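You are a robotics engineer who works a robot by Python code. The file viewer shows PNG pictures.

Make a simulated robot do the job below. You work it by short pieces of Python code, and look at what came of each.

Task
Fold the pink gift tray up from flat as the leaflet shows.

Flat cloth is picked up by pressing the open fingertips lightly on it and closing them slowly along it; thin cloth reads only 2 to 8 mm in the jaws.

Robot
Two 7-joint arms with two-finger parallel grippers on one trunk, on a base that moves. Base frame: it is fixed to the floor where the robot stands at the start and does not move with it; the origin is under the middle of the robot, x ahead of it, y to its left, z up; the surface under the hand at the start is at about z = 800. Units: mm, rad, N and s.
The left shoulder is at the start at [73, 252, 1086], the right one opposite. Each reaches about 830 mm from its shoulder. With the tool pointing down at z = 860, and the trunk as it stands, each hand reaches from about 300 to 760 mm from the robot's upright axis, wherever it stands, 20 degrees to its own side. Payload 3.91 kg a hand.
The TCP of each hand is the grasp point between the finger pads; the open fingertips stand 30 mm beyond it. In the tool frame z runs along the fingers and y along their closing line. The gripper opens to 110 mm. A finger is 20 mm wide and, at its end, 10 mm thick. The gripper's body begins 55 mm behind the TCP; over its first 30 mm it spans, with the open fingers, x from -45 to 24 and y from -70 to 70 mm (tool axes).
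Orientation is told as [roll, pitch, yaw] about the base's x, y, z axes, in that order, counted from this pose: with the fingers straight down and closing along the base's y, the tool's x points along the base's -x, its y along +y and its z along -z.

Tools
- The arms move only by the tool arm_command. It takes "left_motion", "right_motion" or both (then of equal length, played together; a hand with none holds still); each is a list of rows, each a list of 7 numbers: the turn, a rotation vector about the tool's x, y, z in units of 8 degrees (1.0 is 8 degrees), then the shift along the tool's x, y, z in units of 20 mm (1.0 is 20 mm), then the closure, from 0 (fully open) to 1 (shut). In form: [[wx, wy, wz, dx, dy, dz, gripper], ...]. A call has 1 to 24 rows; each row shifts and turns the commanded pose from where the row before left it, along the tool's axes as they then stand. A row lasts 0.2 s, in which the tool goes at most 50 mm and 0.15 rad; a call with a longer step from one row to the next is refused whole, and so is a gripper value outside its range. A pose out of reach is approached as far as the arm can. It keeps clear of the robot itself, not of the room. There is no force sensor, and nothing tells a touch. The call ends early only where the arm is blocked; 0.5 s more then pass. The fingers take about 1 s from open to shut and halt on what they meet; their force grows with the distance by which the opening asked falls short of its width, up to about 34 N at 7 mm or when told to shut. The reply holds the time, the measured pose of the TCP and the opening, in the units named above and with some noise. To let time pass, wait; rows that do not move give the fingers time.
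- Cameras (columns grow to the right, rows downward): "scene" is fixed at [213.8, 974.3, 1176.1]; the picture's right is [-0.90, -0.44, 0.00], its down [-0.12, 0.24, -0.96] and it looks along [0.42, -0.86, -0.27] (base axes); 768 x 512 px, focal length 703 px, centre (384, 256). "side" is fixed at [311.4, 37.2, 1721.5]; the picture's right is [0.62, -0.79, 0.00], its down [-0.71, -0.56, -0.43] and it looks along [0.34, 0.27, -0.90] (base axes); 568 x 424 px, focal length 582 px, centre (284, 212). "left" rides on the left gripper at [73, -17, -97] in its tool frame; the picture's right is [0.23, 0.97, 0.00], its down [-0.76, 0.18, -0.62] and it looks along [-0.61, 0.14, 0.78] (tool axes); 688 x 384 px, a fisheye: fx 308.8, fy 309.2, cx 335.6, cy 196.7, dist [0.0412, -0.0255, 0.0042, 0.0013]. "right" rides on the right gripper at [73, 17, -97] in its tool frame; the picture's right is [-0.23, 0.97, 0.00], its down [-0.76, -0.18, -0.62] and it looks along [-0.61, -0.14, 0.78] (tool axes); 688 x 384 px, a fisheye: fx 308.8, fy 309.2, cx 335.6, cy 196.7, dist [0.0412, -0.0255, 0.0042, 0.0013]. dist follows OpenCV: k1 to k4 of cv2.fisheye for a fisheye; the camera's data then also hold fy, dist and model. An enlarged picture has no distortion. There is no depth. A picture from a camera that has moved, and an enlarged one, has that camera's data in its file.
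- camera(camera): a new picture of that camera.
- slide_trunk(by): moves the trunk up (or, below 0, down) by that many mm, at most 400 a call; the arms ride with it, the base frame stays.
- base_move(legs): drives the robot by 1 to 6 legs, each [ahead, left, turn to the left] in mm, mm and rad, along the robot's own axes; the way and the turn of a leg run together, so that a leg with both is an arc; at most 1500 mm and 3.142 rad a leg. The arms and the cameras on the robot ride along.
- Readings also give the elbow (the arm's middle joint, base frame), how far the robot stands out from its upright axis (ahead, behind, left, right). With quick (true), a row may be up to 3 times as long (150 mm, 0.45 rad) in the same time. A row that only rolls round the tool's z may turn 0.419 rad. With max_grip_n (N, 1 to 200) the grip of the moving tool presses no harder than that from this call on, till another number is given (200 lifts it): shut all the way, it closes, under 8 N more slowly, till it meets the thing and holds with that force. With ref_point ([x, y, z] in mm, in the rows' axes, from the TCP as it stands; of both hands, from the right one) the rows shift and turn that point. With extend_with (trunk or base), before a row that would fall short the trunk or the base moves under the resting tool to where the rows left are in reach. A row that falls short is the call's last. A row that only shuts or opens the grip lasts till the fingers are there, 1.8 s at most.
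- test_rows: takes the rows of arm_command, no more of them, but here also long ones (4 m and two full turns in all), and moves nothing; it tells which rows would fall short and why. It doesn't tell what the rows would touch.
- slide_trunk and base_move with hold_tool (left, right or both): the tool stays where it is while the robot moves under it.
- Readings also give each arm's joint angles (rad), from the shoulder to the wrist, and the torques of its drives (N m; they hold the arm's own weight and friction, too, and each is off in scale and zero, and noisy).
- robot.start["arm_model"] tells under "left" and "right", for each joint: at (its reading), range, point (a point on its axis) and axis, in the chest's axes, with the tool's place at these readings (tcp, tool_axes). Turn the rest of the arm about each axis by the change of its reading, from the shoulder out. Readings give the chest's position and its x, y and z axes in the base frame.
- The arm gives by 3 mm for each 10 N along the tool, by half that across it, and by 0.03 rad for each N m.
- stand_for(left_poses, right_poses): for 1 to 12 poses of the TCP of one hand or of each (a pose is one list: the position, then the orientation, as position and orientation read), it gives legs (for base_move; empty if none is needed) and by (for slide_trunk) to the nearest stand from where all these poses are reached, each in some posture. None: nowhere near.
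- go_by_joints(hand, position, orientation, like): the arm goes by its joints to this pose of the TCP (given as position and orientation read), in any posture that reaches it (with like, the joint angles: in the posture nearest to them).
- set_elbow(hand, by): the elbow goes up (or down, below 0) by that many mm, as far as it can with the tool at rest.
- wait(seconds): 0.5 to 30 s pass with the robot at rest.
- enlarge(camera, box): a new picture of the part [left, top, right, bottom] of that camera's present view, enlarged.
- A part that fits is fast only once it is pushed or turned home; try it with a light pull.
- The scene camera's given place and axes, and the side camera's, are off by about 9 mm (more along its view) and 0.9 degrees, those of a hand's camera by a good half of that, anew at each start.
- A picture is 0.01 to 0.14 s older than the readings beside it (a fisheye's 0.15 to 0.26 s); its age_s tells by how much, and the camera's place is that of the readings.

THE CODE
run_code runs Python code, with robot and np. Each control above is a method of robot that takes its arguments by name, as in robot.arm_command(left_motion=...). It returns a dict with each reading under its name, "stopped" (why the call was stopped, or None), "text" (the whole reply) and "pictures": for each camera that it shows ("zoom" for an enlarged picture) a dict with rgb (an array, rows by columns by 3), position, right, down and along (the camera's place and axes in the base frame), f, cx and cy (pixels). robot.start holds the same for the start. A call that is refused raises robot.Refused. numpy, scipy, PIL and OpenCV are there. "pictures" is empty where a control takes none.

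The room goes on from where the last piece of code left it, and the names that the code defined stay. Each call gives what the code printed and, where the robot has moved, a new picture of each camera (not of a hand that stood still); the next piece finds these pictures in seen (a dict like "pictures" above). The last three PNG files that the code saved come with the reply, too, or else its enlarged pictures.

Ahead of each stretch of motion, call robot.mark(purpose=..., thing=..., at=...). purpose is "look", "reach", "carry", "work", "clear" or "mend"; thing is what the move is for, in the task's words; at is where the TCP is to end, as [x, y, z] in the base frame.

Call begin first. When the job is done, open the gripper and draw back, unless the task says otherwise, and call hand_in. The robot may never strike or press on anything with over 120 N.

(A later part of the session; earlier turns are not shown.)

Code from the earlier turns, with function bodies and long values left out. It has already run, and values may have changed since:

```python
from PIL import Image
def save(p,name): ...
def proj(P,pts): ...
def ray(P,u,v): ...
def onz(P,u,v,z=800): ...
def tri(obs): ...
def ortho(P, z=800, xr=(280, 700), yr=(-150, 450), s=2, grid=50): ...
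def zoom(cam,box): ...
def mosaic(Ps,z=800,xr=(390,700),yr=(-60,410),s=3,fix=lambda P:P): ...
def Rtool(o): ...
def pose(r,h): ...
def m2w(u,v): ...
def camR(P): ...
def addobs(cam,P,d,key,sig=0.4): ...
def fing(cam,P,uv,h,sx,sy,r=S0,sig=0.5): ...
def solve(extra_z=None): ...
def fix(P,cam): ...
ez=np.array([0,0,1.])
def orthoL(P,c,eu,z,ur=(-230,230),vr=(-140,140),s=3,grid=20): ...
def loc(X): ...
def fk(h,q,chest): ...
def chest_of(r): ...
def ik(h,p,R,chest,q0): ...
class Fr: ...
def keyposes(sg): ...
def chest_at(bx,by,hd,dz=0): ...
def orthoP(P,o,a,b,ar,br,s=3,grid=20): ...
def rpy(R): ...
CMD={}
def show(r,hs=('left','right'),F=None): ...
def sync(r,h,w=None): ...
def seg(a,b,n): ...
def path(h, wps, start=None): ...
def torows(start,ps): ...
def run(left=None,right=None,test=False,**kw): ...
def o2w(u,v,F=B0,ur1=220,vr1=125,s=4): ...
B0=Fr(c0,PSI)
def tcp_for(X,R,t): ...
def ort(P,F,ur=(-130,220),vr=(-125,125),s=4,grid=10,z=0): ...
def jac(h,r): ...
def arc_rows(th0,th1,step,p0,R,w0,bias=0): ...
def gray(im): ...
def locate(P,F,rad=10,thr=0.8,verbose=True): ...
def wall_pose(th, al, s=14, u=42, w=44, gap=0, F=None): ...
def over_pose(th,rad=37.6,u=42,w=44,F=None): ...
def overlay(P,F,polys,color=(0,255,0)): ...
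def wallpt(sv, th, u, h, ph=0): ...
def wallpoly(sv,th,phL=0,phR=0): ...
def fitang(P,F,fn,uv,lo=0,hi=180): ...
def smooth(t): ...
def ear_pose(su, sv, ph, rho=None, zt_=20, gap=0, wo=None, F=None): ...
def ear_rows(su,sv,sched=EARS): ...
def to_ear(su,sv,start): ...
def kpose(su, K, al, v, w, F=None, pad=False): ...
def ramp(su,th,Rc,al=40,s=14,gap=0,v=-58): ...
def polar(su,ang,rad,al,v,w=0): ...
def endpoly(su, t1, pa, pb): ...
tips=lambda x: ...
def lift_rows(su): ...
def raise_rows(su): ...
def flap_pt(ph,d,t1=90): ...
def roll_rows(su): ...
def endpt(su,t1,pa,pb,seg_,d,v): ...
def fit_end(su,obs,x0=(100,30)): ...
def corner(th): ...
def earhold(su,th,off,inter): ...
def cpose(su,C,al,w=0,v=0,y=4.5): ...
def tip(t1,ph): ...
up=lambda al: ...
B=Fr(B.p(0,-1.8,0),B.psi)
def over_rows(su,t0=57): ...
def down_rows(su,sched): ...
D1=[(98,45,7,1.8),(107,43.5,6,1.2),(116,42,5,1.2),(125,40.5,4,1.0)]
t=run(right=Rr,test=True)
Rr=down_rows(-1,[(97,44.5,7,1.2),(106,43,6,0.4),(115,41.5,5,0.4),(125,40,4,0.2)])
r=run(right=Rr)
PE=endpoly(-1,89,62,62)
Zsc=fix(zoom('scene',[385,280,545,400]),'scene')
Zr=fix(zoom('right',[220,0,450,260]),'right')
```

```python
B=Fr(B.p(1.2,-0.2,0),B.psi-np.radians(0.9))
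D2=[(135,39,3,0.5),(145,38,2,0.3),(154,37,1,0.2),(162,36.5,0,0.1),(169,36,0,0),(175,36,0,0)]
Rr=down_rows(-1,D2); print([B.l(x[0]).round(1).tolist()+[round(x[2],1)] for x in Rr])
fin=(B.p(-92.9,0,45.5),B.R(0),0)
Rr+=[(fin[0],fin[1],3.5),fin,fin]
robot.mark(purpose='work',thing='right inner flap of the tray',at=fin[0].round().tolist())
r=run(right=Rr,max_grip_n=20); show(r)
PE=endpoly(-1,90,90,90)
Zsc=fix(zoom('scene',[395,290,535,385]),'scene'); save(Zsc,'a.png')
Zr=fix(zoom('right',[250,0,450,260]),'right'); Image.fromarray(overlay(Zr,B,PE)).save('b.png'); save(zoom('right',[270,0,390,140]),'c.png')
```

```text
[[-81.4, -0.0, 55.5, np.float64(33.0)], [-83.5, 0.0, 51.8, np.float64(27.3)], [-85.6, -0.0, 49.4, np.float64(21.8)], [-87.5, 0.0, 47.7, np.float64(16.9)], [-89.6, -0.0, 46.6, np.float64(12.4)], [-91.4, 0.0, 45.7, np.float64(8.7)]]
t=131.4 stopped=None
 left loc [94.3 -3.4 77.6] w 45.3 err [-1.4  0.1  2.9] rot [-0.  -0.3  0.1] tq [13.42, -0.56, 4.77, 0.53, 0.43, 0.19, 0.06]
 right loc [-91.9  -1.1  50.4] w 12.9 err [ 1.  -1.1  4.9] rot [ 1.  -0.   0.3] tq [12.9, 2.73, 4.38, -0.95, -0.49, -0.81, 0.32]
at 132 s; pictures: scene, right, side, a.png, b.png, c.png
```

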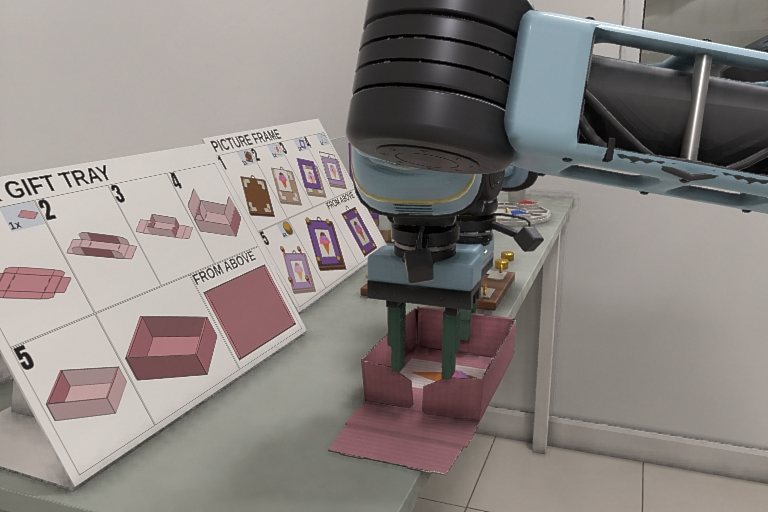

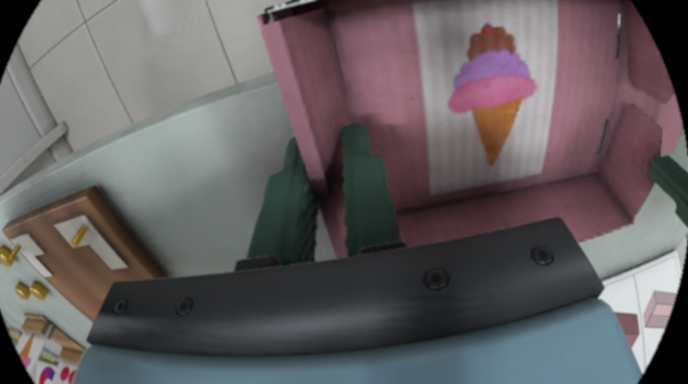

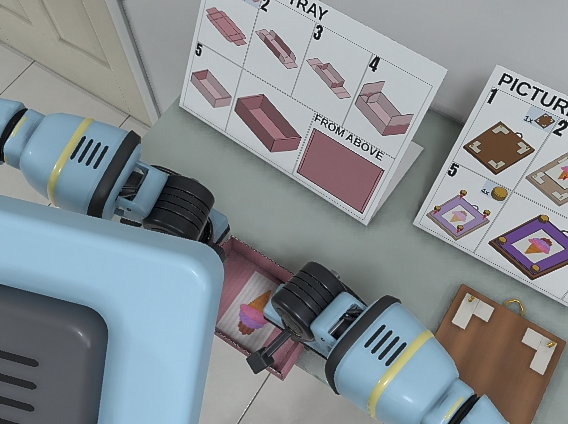

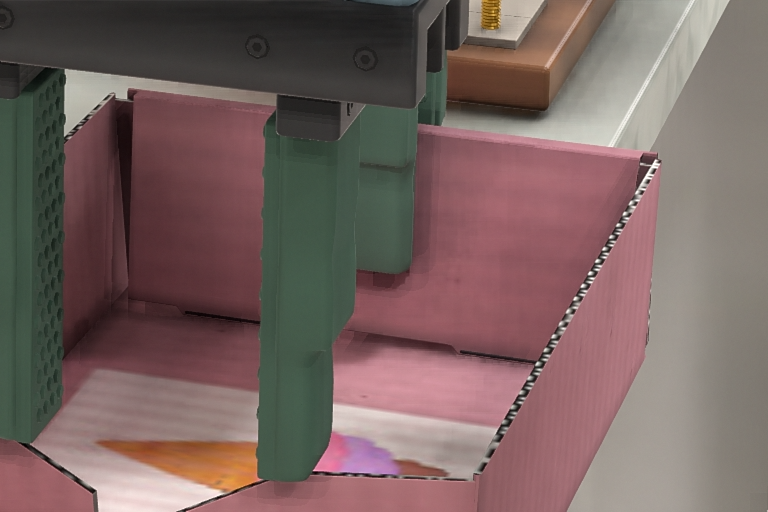

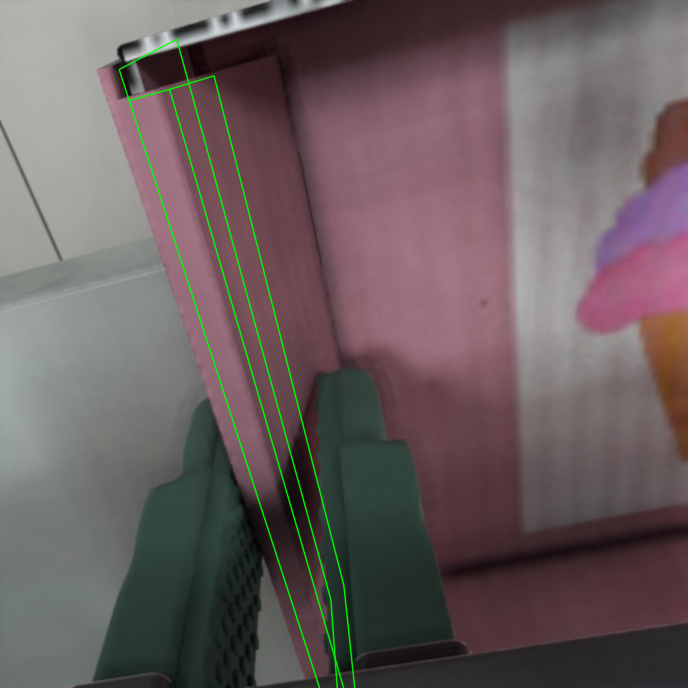

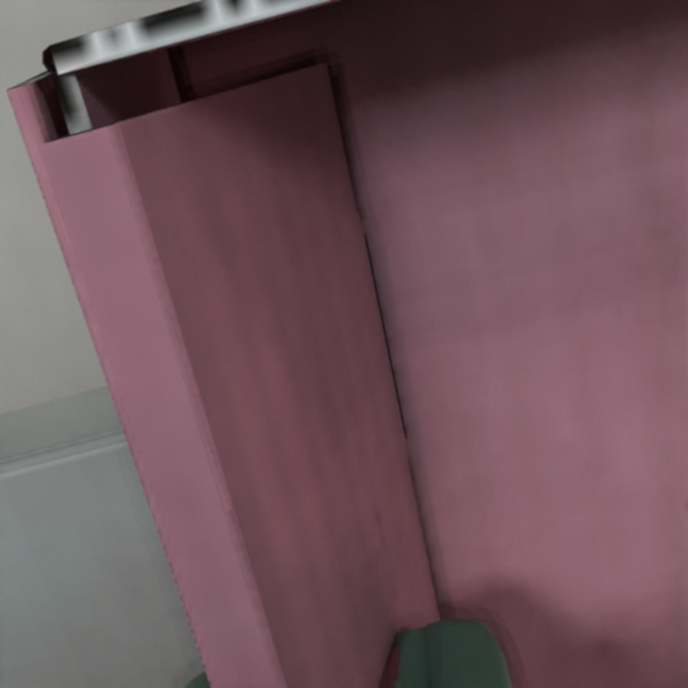

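```python
f2=(B.p(-92.4,0,51.5),B.R(0),0)
r=run(right=[(B.p(-92.6,0,49),B.R(0),0),f2,f2,f2],max_grip_n=34); show(r)
Zsc=fix(zoom('scene',[395,290,535,385]),'scene'); save(Zsc,'a.png')
save(zoom('right',[250,0,390,200]),'c.png')
```

```text
t=132.4 stopped=None
 left loc [95.7 -3.4 77.9] w 45.3 err [-0.   0.1  3.2] rot [-0.  -0.2  0.1] tq [13.6, -0.71, 4.88, 0.11, 0.07, 0.33, 0.11]
 right loc [-93.1   0.6  52.1] w 5.4 err [-0.7  0.6  0.6] rot [-0.1 -0.   0.2] tq [16.5, 0.37, 7.71, 0.3, 0.05, -0.02, 0.34]
at 132 s; pictures: scene, right, side, a.png, c.png
```

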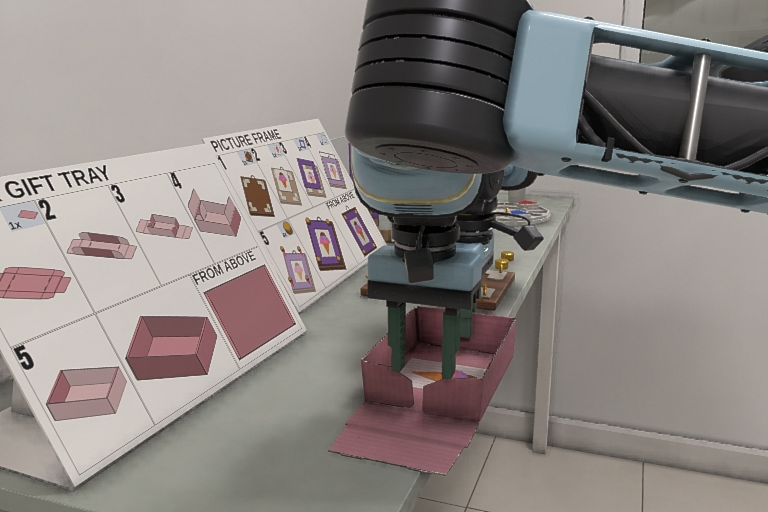

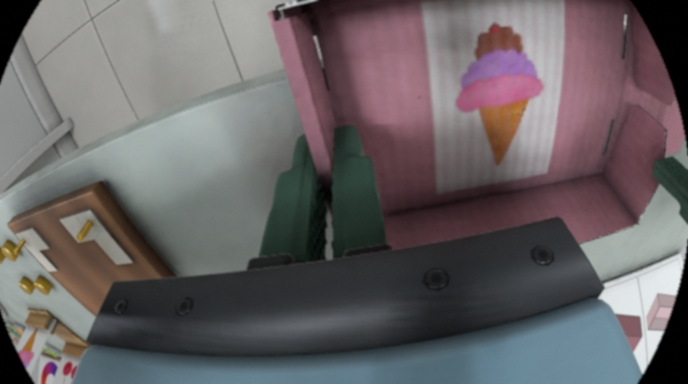

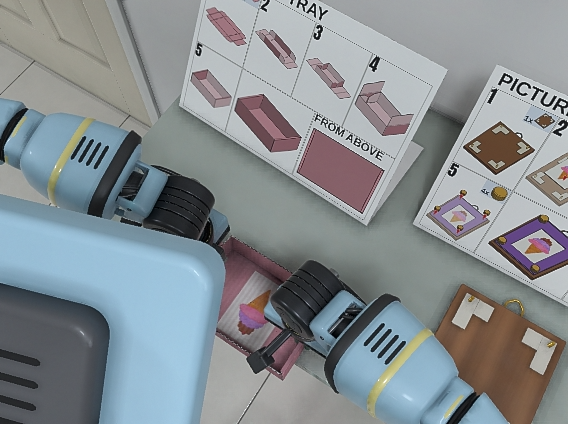

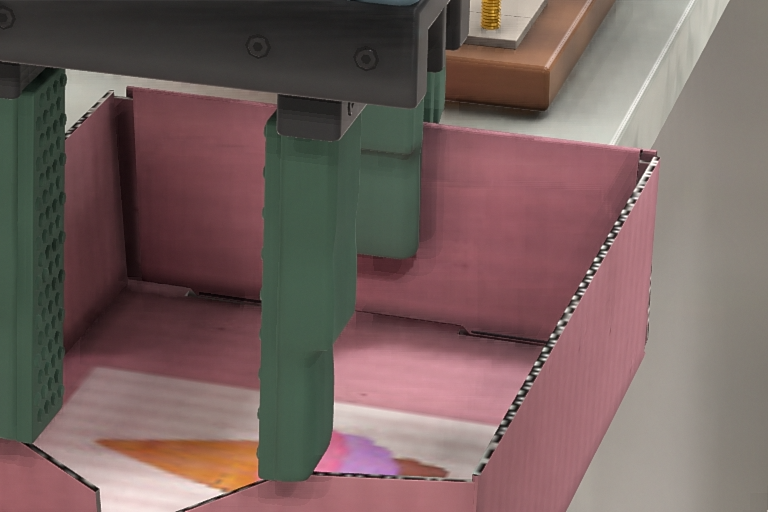

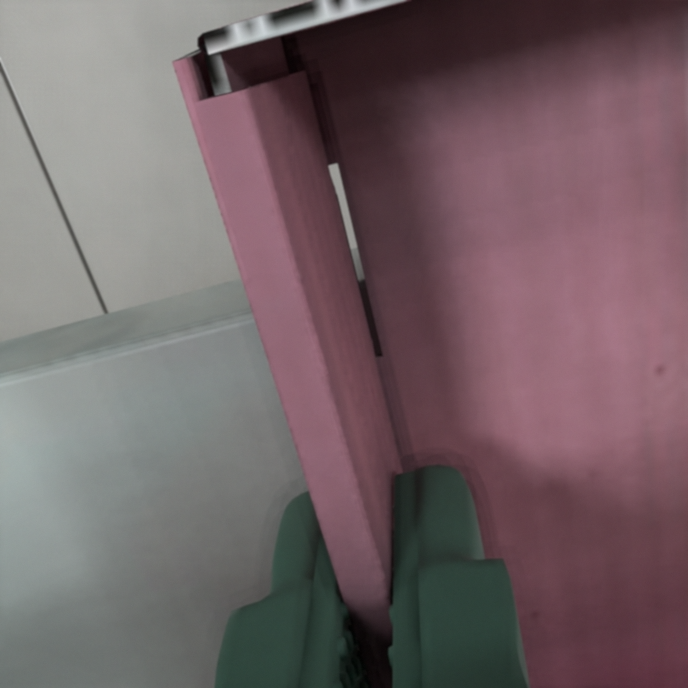

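```python
f3=(B.p(-92.6,0,44),B.R(0),0)
r=run(right=[f2]+seg(f2,f3,4),max_grip_n=8); show(r)
Zsc=fix(zoom('scene',[395,290,535,385]),'scene'); save(Zsc,'a.png')
save(zoom('right',[250,0,390,200]),'c.png')
```

```text
t=133.7 stopped=None
 left loc [95.6 -3.6 78.1] w 45.5 err [-0.2 -0.1  3.4] rot [-0.  -0.3  0.1] tq [13.22, -0.84, 4.83, 0.37, 0.37, 0.11, 0.05]
 right loc [-93.7  -0.6  50.6] w 6.5 err [-1.1 -0.6  6.6] rot [-0.4 -0.1  0.4] tq [12.43, 0.8, 5.59, -0.8, -0.68, 0.72, 0.38]
at 134 s; pictures: scene, side, a.png, c.png
```

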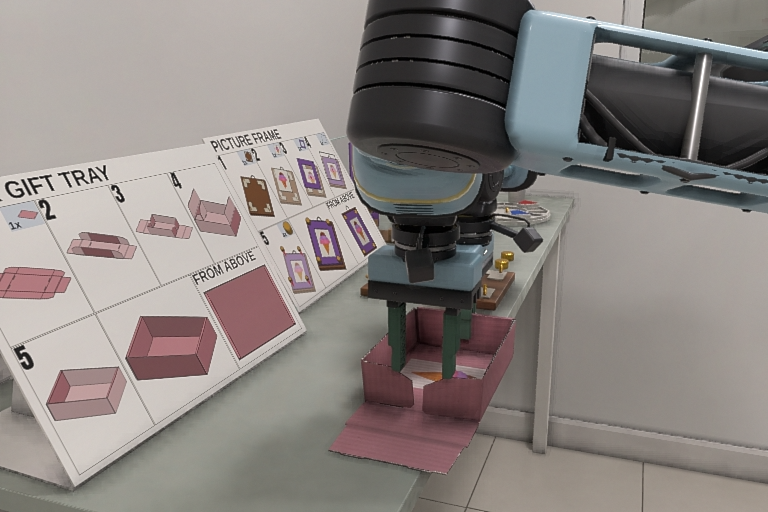

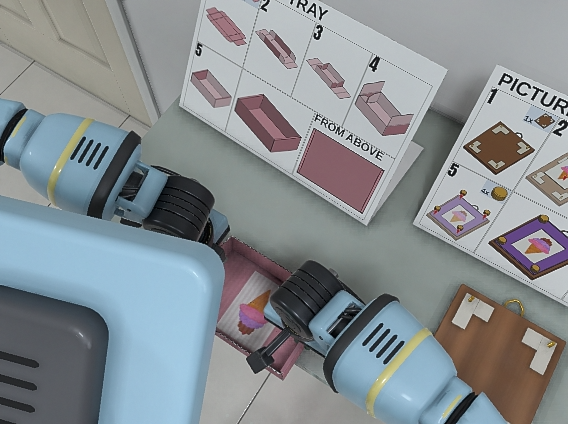

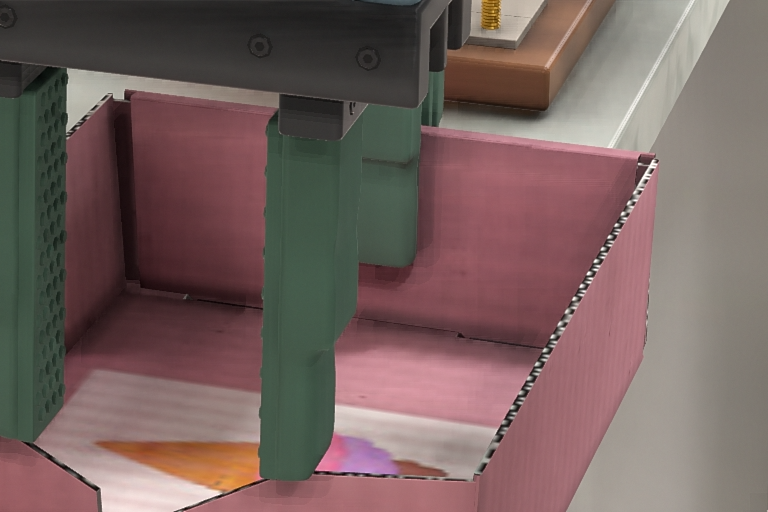

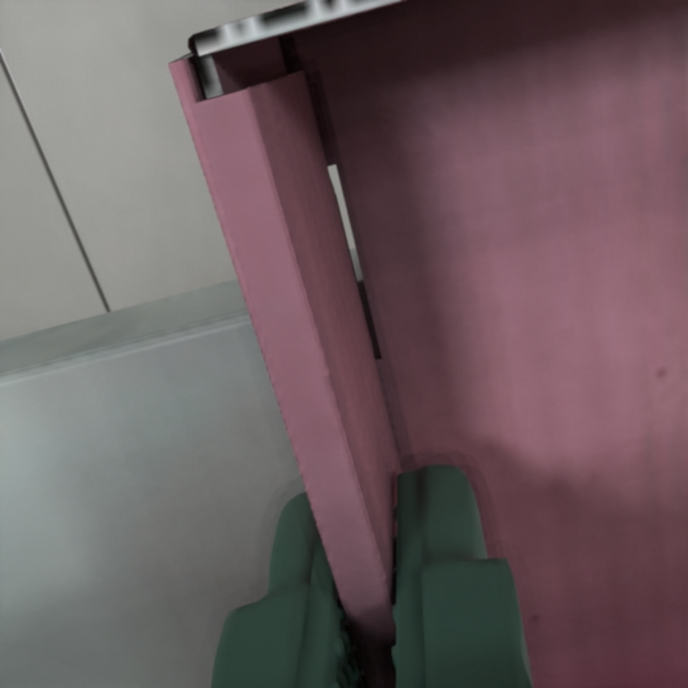

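```python
robot.mark(purpose='clear',thing='right inner flap of the tray',at=B.p(-92,0,47).round().tolist())
r=run(right=[(f3[0]+1*ez,f3[1],10),(f3[0]+3*ez,f3[1],16),(f3[0]+4*ez,f3[1],22),(f3[0]+4*ez,f3[1],22)],max_grip_n=20); show(r)
Zsc=fix(zoom('scene',[395,290,535,385]),'scene'); save(Zsc,'a.png')
save(zoom('right',[250,0,450,260]),'c.png')
```

```text
t=134.9 stopped=None
 left loc [95.6 -3.5 78. ] w 45.1 err [-0.2 -0.   3.3] rot [-0.  -0.3  0.1] tq [13.59, -0.43, 4.77, -0.04, 0.05, 0.18, 0.07]
 right loc [-92.6  -0.8  48.2] w 22.4 err [ 0.  -0.8  0.2] rot [-0.1  0.2  0.3] tq [16.33, 2.31, 8.43, 0.16, -0.12, -0.01, 0.37]
at 135 s; pictures: scene, right, side, a.png, c.png
```

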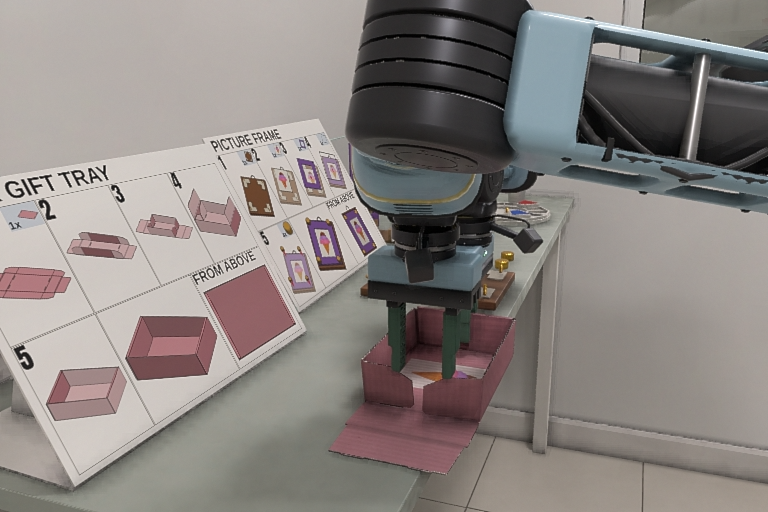

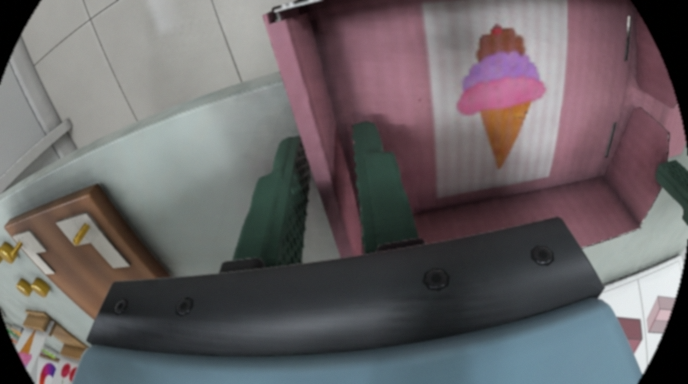

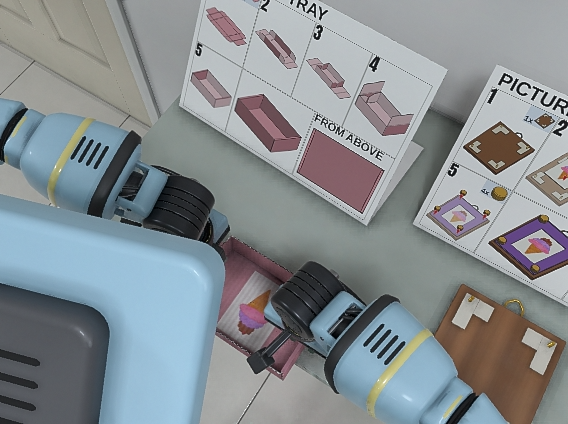

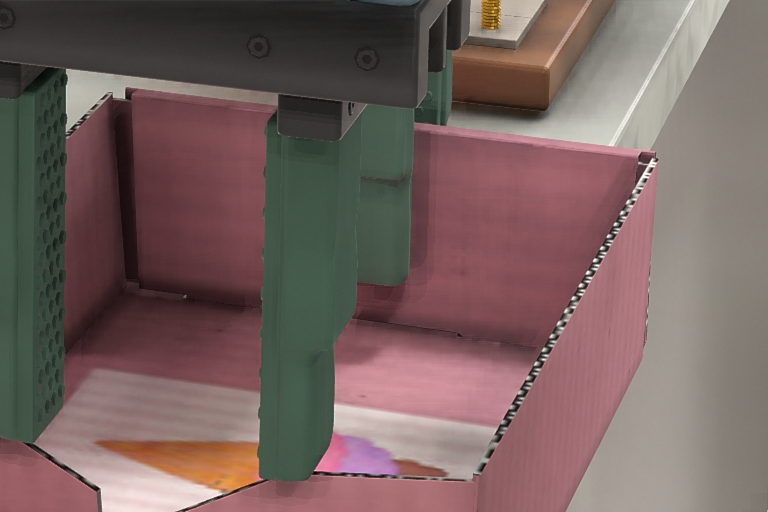

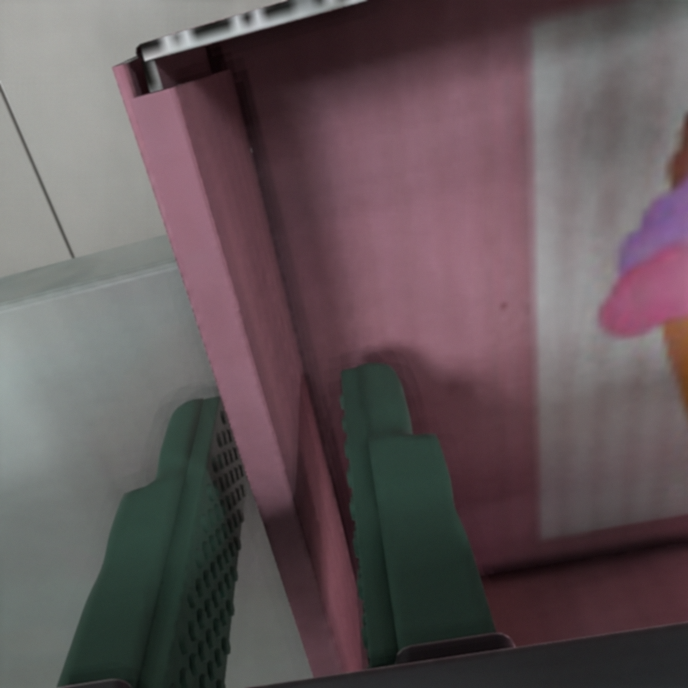

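```python
RV=B.R(0)
Rr=path('right',[(B.p(-92.6,0,90),RV,22,16),(B.p(-72,3,97),RV,22,14),(B.p(-47,5,80),RV,22,16),(B.p(-45,5,36),RV,22,15),(B.p(-45,5,18),RV,22,5)])
t=run(right=Rr,test=True)
if 'every row is in reach' in t['text']:
    robot.mark(purpose='reach',thing='pink gift tray floor',at=B.p(-45,5,30).round().tolist())
    r=run(right=Rr); show(r)
    pl=CMD['left'][0]; Rl=CMD['left'][1]
    L=[(pl+2.5*ez+1*B.ev,Rl,50),(pl+5*ez+2*B.ev,Rl,55),(pl+8*ez+2.5*B.ev,Rl,60),(pl+14*ez+2.5*B.ev,Rl,60),(pl+22*ez+2.5*B.ev,Rl,60)]
    robot.mark(purpose='clear',thing='left ears of the tray',at=L[-1][0].round().tolist())
    r=run(left=L); show(r)
    Fs=locate(fix(zoom('scene',[280,280,560,490]),'scene'),B,thr=0.7); Fl=locate(fix(zoom('left',[220,80,420,270]),'left'),B,thr=0.7)
    PL=wallpoly(1,85,85,90)+wallpoly(-1,85,83,90)+endpoly(1,0,0,0)
    Zsc=fix(zoom('scene',[315,290,545,480]),'scene'); Image.fromarray(overlay(Zsc,B,PL)).save('a.png')
    save(zoom('scene',[395,290,535,385]),'b.png')
    save(zoom('right',[150,0,400,260]),'c.png')
```

```text
every row is in reach
t=137.9 stopped=None
 left loc [95.7 -3.8 78.1] w 45.6 err [-0.1 -0.3  3.4] rot [-0.  -0.3  0.1] tq [13.0, -1.31, 4.97, 0.58, 0.44, 0.24, 0.08]
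 right loc [-45.2   4.3  29.7] w 22.4 err [-0.2 -0.7 11.7] rot [ 0.1 -0.2  0.3] tq [6.42, -0.27, 1.42, -0.17, -0.65, 1.04, 0.3]
t=139.4 stopped=None
 left loc [94.  -3.4 97.3] w 59.8 err [-1.7 -2.5  0.6] rot [-0.1 -0.3 -0. ] tq [17.01, 0.01, 7.47, -1.11, -0.08, 0.0, 0.05]
 right loc [-45.1   4.3  29.7] w 22.4 err [-0.1 -0.7 11.7] rot [ 0.1 -0.1  0.4] tq [8.17, 0.92, 2.36, -0.82, -0.58, 1.09, 0.4]
too few 2
n 5 shift [ 1.4 -1.3] turn deg 0.74 rms 0.65 scale 0.986
at 139 s; pictures: scene, right, left, side, a.png, b.png, c.png
```

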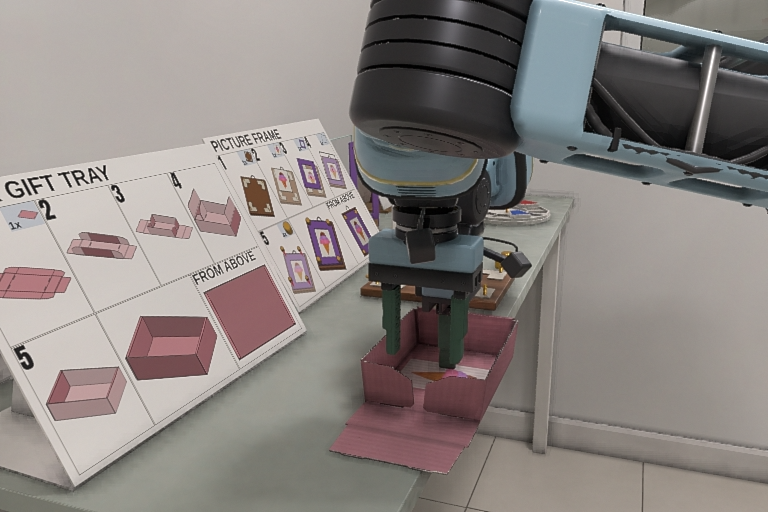

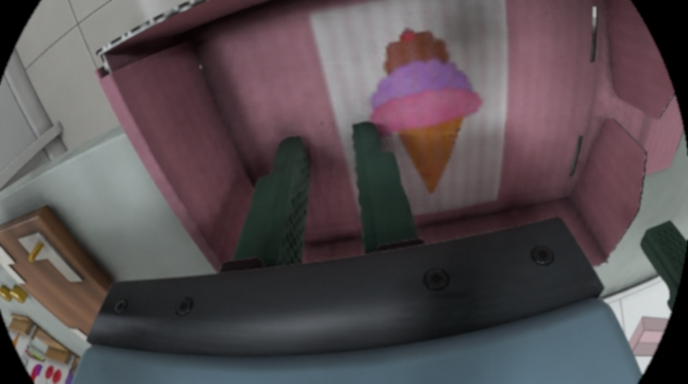

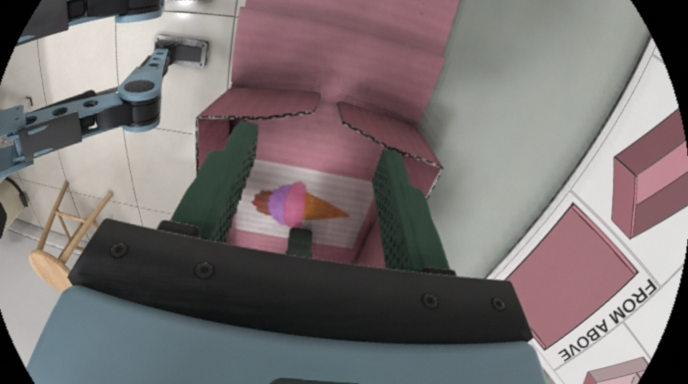

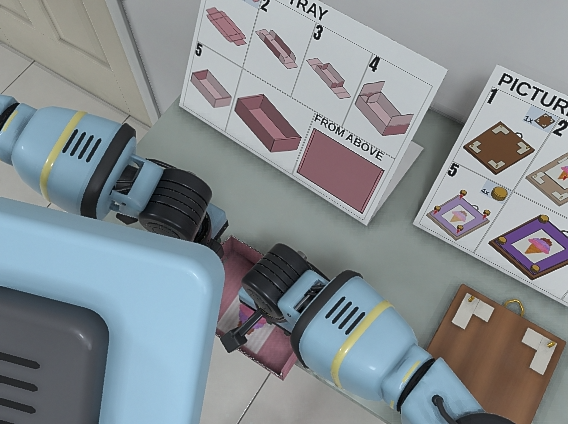

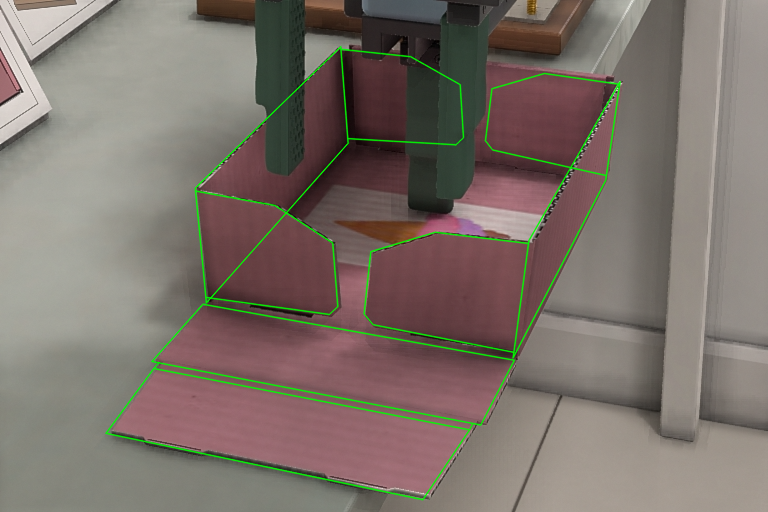

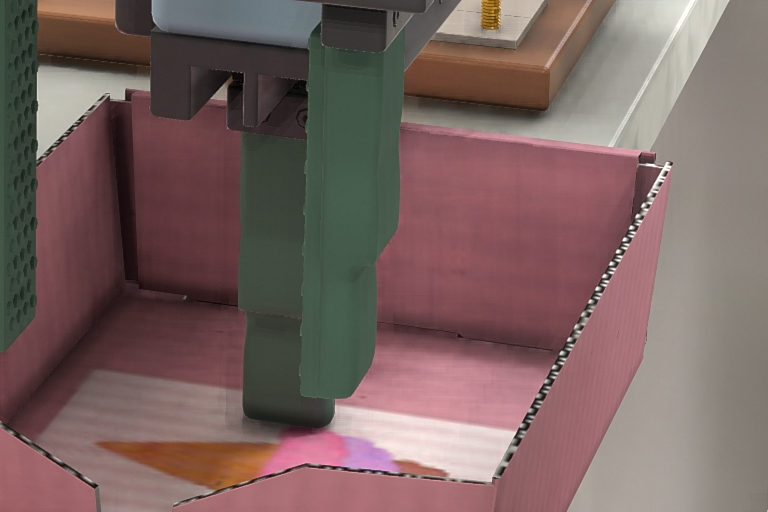

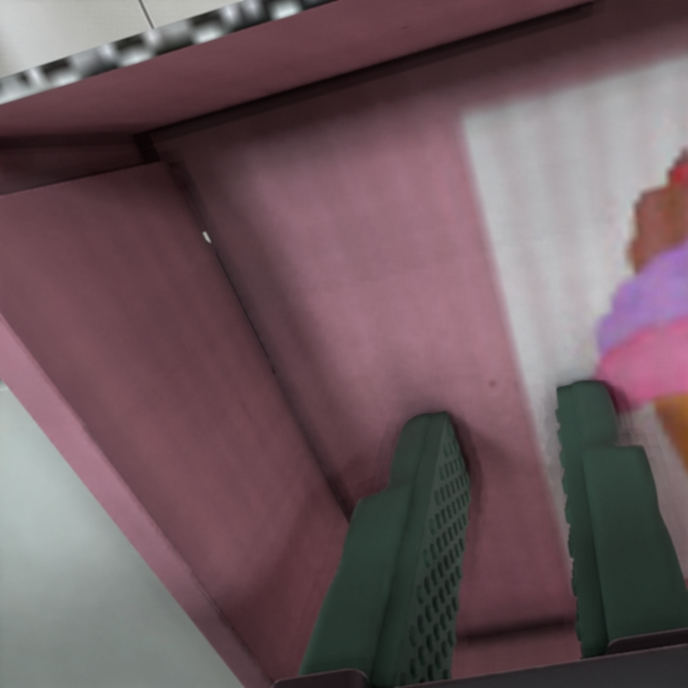

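```python
Zs1=fix(zoom('scene',[315,380,500,490]),'scene')
Image.fromarray(ort(Zs1,B,(80,230),(-80,80),5)).save('a.png')
Image.fromarray(ort(fix(zoom('left',[200,0,480,180]),'left'),B,(80,230),(-80,80),5)).save('b.png')
Frr=locate(fix(zoom('right',[290,0,620,230]),'right'),B,thr=0.7)
print(B0.l(B.c),np.degrees(B.psi-B0.psi))
```

```text
n 9 shift [ 1.1 -2.3] turn deg 0.61 rms 0.29 scale 0.996
[ 61.00206612 -55.90420207   0.5       ] -0.9599999999999912
at 139 s; pictures: a.png, b.png
```

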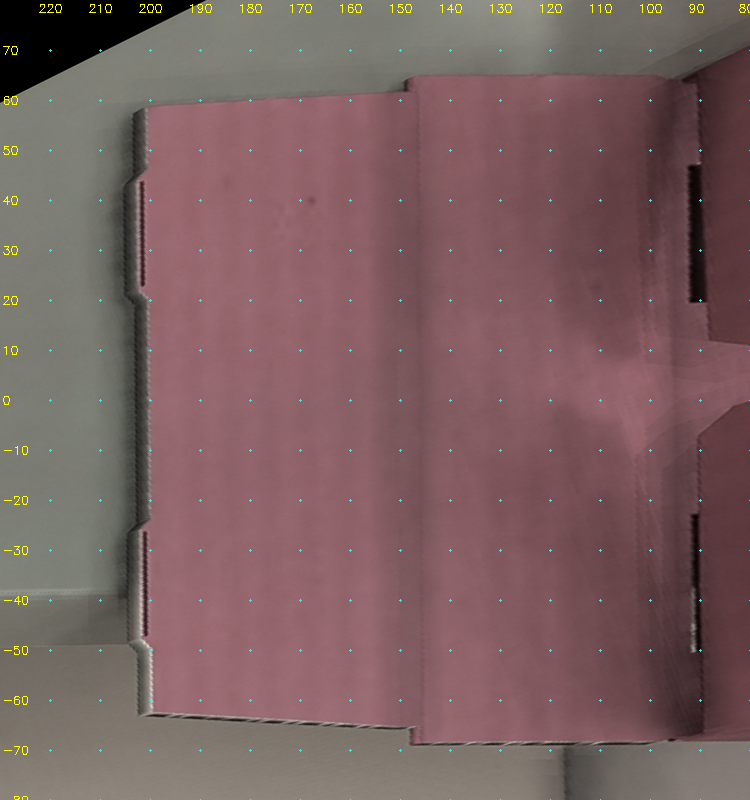

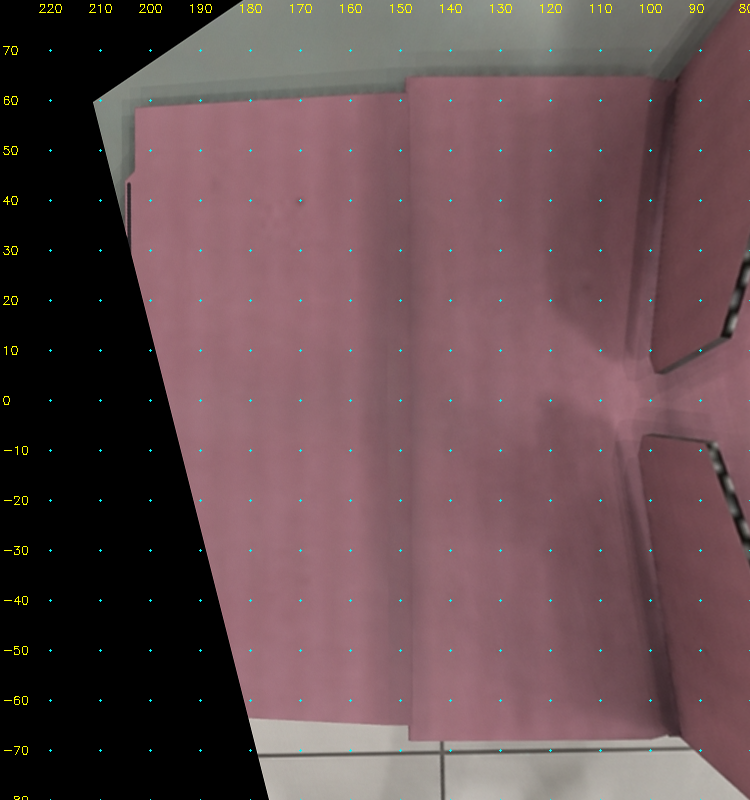

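```python
B=Fr(B.p(0.4,-1.0,0),B.psi+np.radians(0.4))
s0=ramp(1,0,107.3,s=-22,gap=9); s1=ramp(1,0,107.3,gap=5)
L=path('left',[(s0[0]+15*ez,s0[1],0,20),(s0[0]+s0[1]@np.array([0,0,10.]),s0[1],0,12),(*s1,8)])
for x in L: T=tips(x); print(B.l(x[0]).round(),T[:,0].min().round(),T[:,2].min().round(),T[:,1].max().round(),round(x[2]))
t=run(left=L,test=True)
if 'every row is in reach' in t['text']:
    robot.mark(purpose='reach',thing='left end wall of the tray',at=s1[0].round().tolist())
    r=run(left=L,max_grip_n=20); show(r)
    Zl=fix(zoom('left',[140,0,480,280]),'left'); Image.fromarray(overlay(Zl,B,endpoly(1,0,0,0))).save('a.png')
    Zsc=fix(zoom('scene',[315,330,545,500]),'scene'); save(Zsc,'b.png')
```

```text
[108.  -4.  92.] 92.0 60.0 33.0 55
[121.  -9.  88.] 100.0 53.0 24.0 50
[134. -14.  83.] 109.0 47.0 16.0 45
[147. -19.  78.] 118.0 42.0 8.0 40
[160. -24.  74.] 129.0 36.0 -1.0 35
[173. -29.  69.] 140.0 31.0 -9.0 30
[186. -34.  64.] 152.0 27.0 -17.0 25
[199. -38.  60.] 166.0 23.0 -24.0 20
[211. -43.  55.] 179.0 20.0 -31.0 15
[224. -48.  51.] 194.0 17.0 -37.0 10
[237. -53.  46.] 208.0 14.0 -43.0 5
[250. -58.  41.] 224.0 12.0 -48.0 0
[247. -58.  30.] 220.0 1.0 -48.0 0
[244. -58.  19.] 217.0 -10.0 -48.0 0
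[239. -58.  14.] 212.0 -15.0 -48.0 0
[234. -58.  10.] 207.0 -19.0 -48.0 0
[229. -58.   6.] 202.0 -23.0 -48.0 0
[224. -58.   1.] 197.0 -28.0 -48.0 0
every row is in reach
t=144.0 stopped=None
 left loc [223.9 -59.8   0.9] w 0.0 err [-0.1 -1.8 -0.4] rot [-0.  -0.  -0.1] tq [11.32, -0.48, 7.17, 1.67, 0.32, 0.27, 0.06]
 right loc [-45.4   5.1  29.7] w 22.4 err [ 0.1 -0.6 11.7] rot [ 0.1 -0.2  0.4] tq [8.53, 0.01, 2.02, -0.48, -0.45, 0.91, 0.4]
at 144 s; pictures: scene, left, side, a.png, b.png
```

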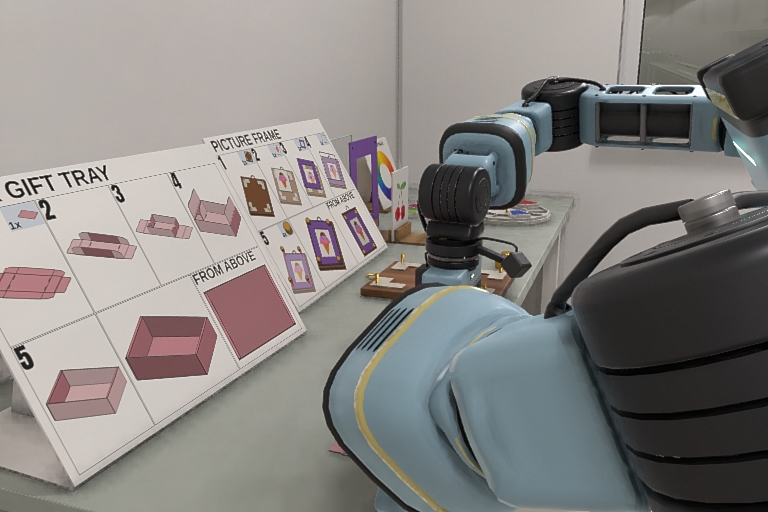

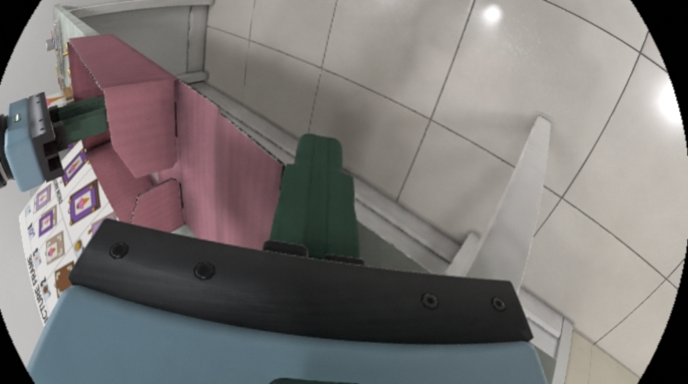

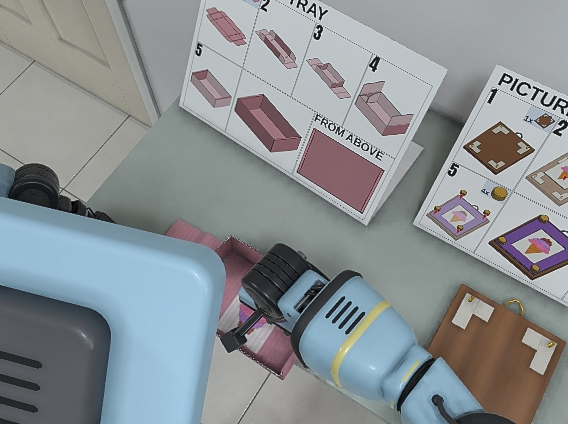

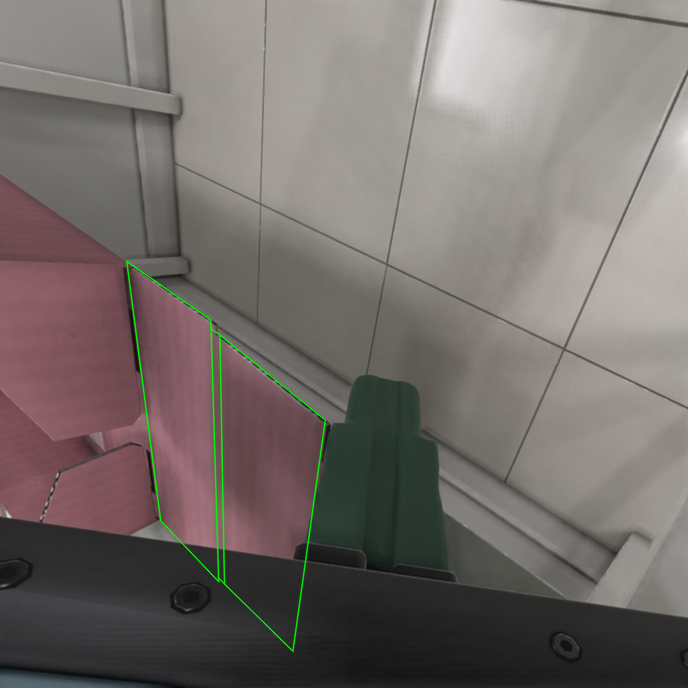

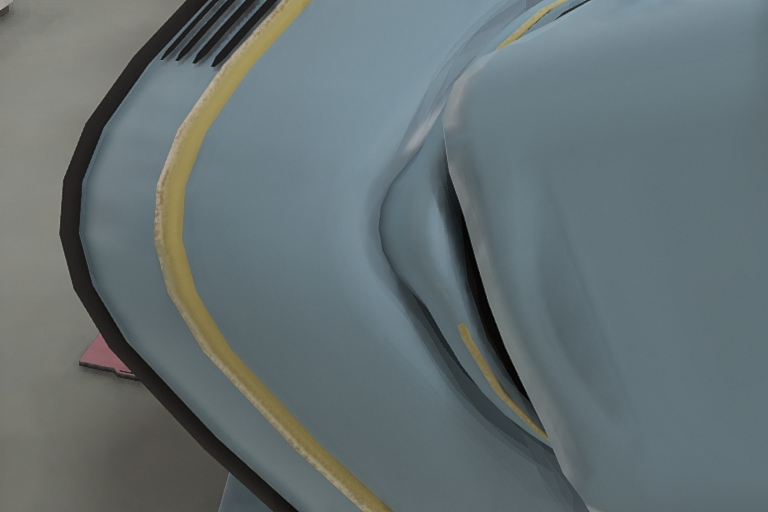

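```python
L=lift_rows(1)+[polar(1,a,rd,al,v) for a,rd,al,v in[(58,84,38,-48),(66,85.5,35,-40),(74,87,32,-32),(82,88,29,-24),(89,89,27,-17),(94,89,26,-13)]]
t=run(left=L,test=True)
if 'every row is in reach' in t['text']:
    robot.mark(purpose='work',thing='left end wall of the tray',at=L[-1][0].round().tolist())
    r=run(left=L); show(r)
    PE=endpoly(1,86,10,10)
    Zl=fix(zoom('left',[180,0,420,260]),'left'); Image.fromarray(overlay(Zl,B,PE)).save('a.png')
    Zsc=fix(zoom('scene',[315,280,545,450]),'scene'); Image.fromarray(overlay(Zsc,B,PE)).save('b.png')
```

```text
every row is in reach
t=147.5 stopped=None
 left loc [111.3 -14.2 112.5] w 0.0 err [ 0.5 -1.2  1.8] rot [0.3 0.2 0.1] tq [15.85, -1.54, 7.49, -0.79, 0.01, 0.6, 0.11]
 right loc [-44.3   5.6  29. ] w 22.4 err [ 1.1 -0.1 11. ] rot [ 0.1 -0.2  0.4] tq [7.75, 1.34, 1.79, 0.01, -0.4, 0.89, 0.37]
at 148 s; pictures: scene, left, side, a.png, b.png
```

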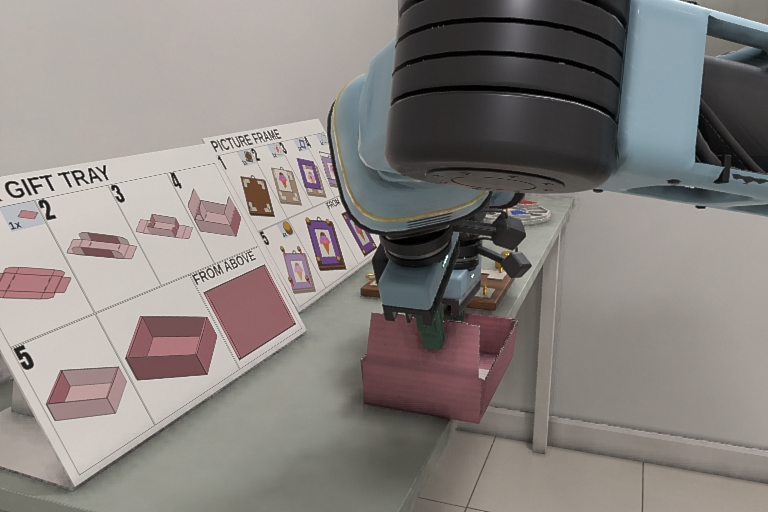

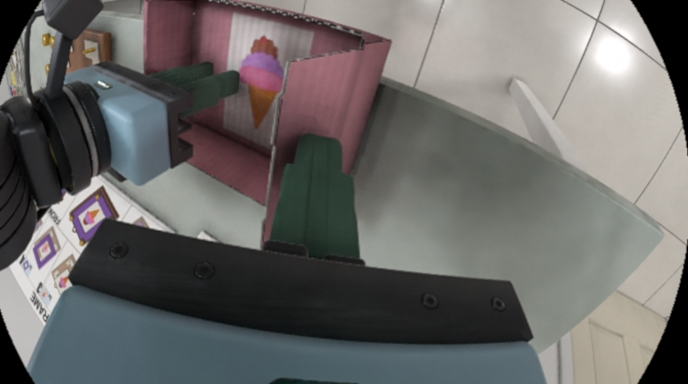

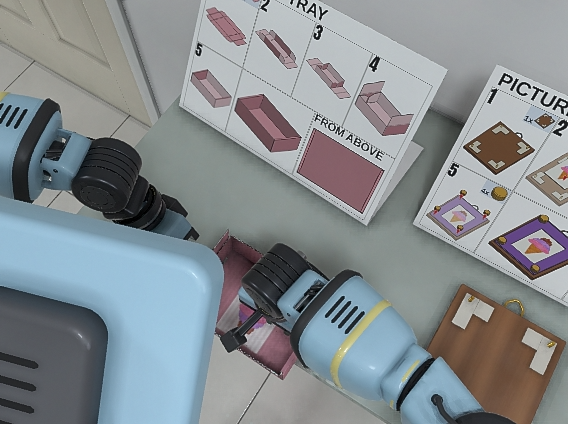

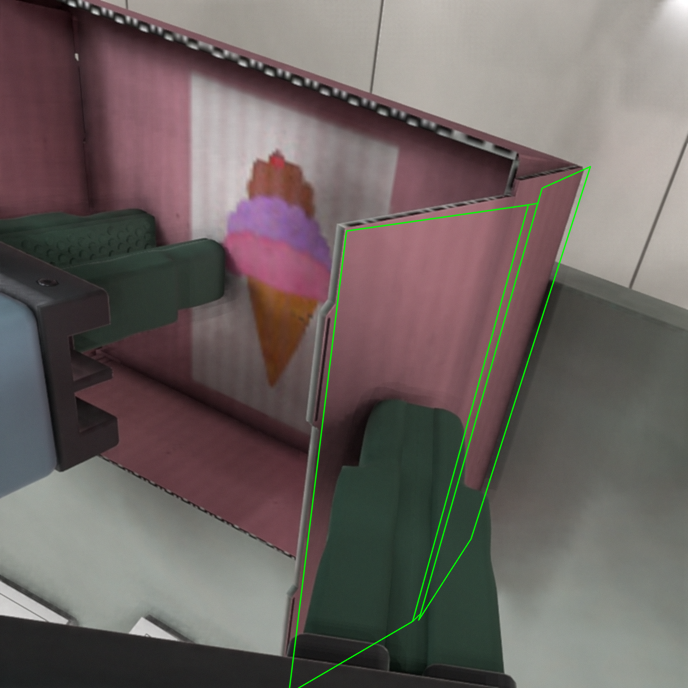

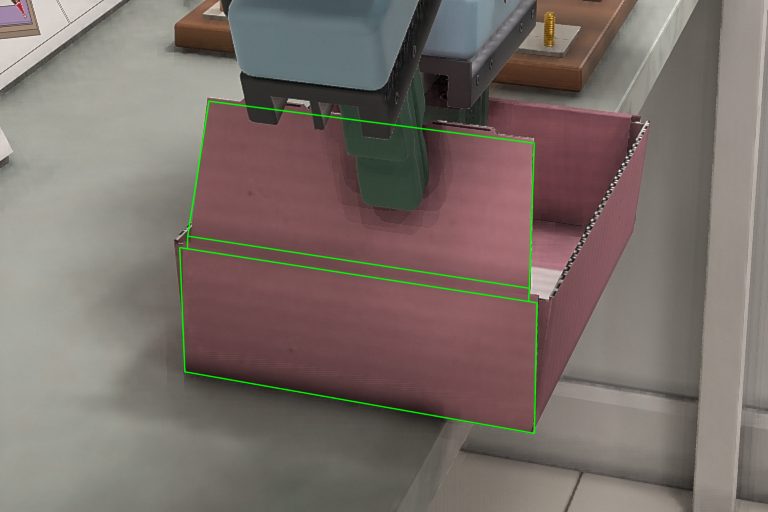

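```python
L=[polar(1,*x) for x in[(85,91,29,-9),(73,93,33,-5),(61,95,37,-2),(50,98,39,0),(41,103,39,0),(39,112,38,0),(41,118,37,0)]]
t=run(left=L,test=True)
if 'every row is in reach' in t['text']:
    robot.mark(purpose='reach',thing='left inner flap of the tray',at=L[-1][0].round().tolist())
    r=run(left=L); show(r)
    PE=endpoly(1,42,4,4)
    Zl=fix(zoom('left',[200,0,400,260]),'left'); Image.fromarray(overlay(Zl,B,PE)).save('a.png'); save(Zl,'c.png')
    Zr=fix(zoom('right',[560,0,688,260]),'right'); Image.fromarray(overlay(Zr,B,PE)).save('b.png')
```

```text
every row is in reach
t=149.6 stopped=None
 left loc [210.1  -2.4  94.9] w 0.0 err [ 0.1 -2.4  0.1] rot [ 0.1 -0.  -0.1] tq [14.27, -1.87, 7.94, 0.14, 0.28, 0.34, 0.15]
 right loc [-44.2   5.7  29. ] w 22.4 err [ 1.2  0.  11. ] rot [ 0.1 -0.2  0.3] tq [8.45, 0.55, 0.33, -0.26, -0.42, 0.73, 0.43]
at 150 s; pictures: scene, left, side, a.png, c.png, b.png
```

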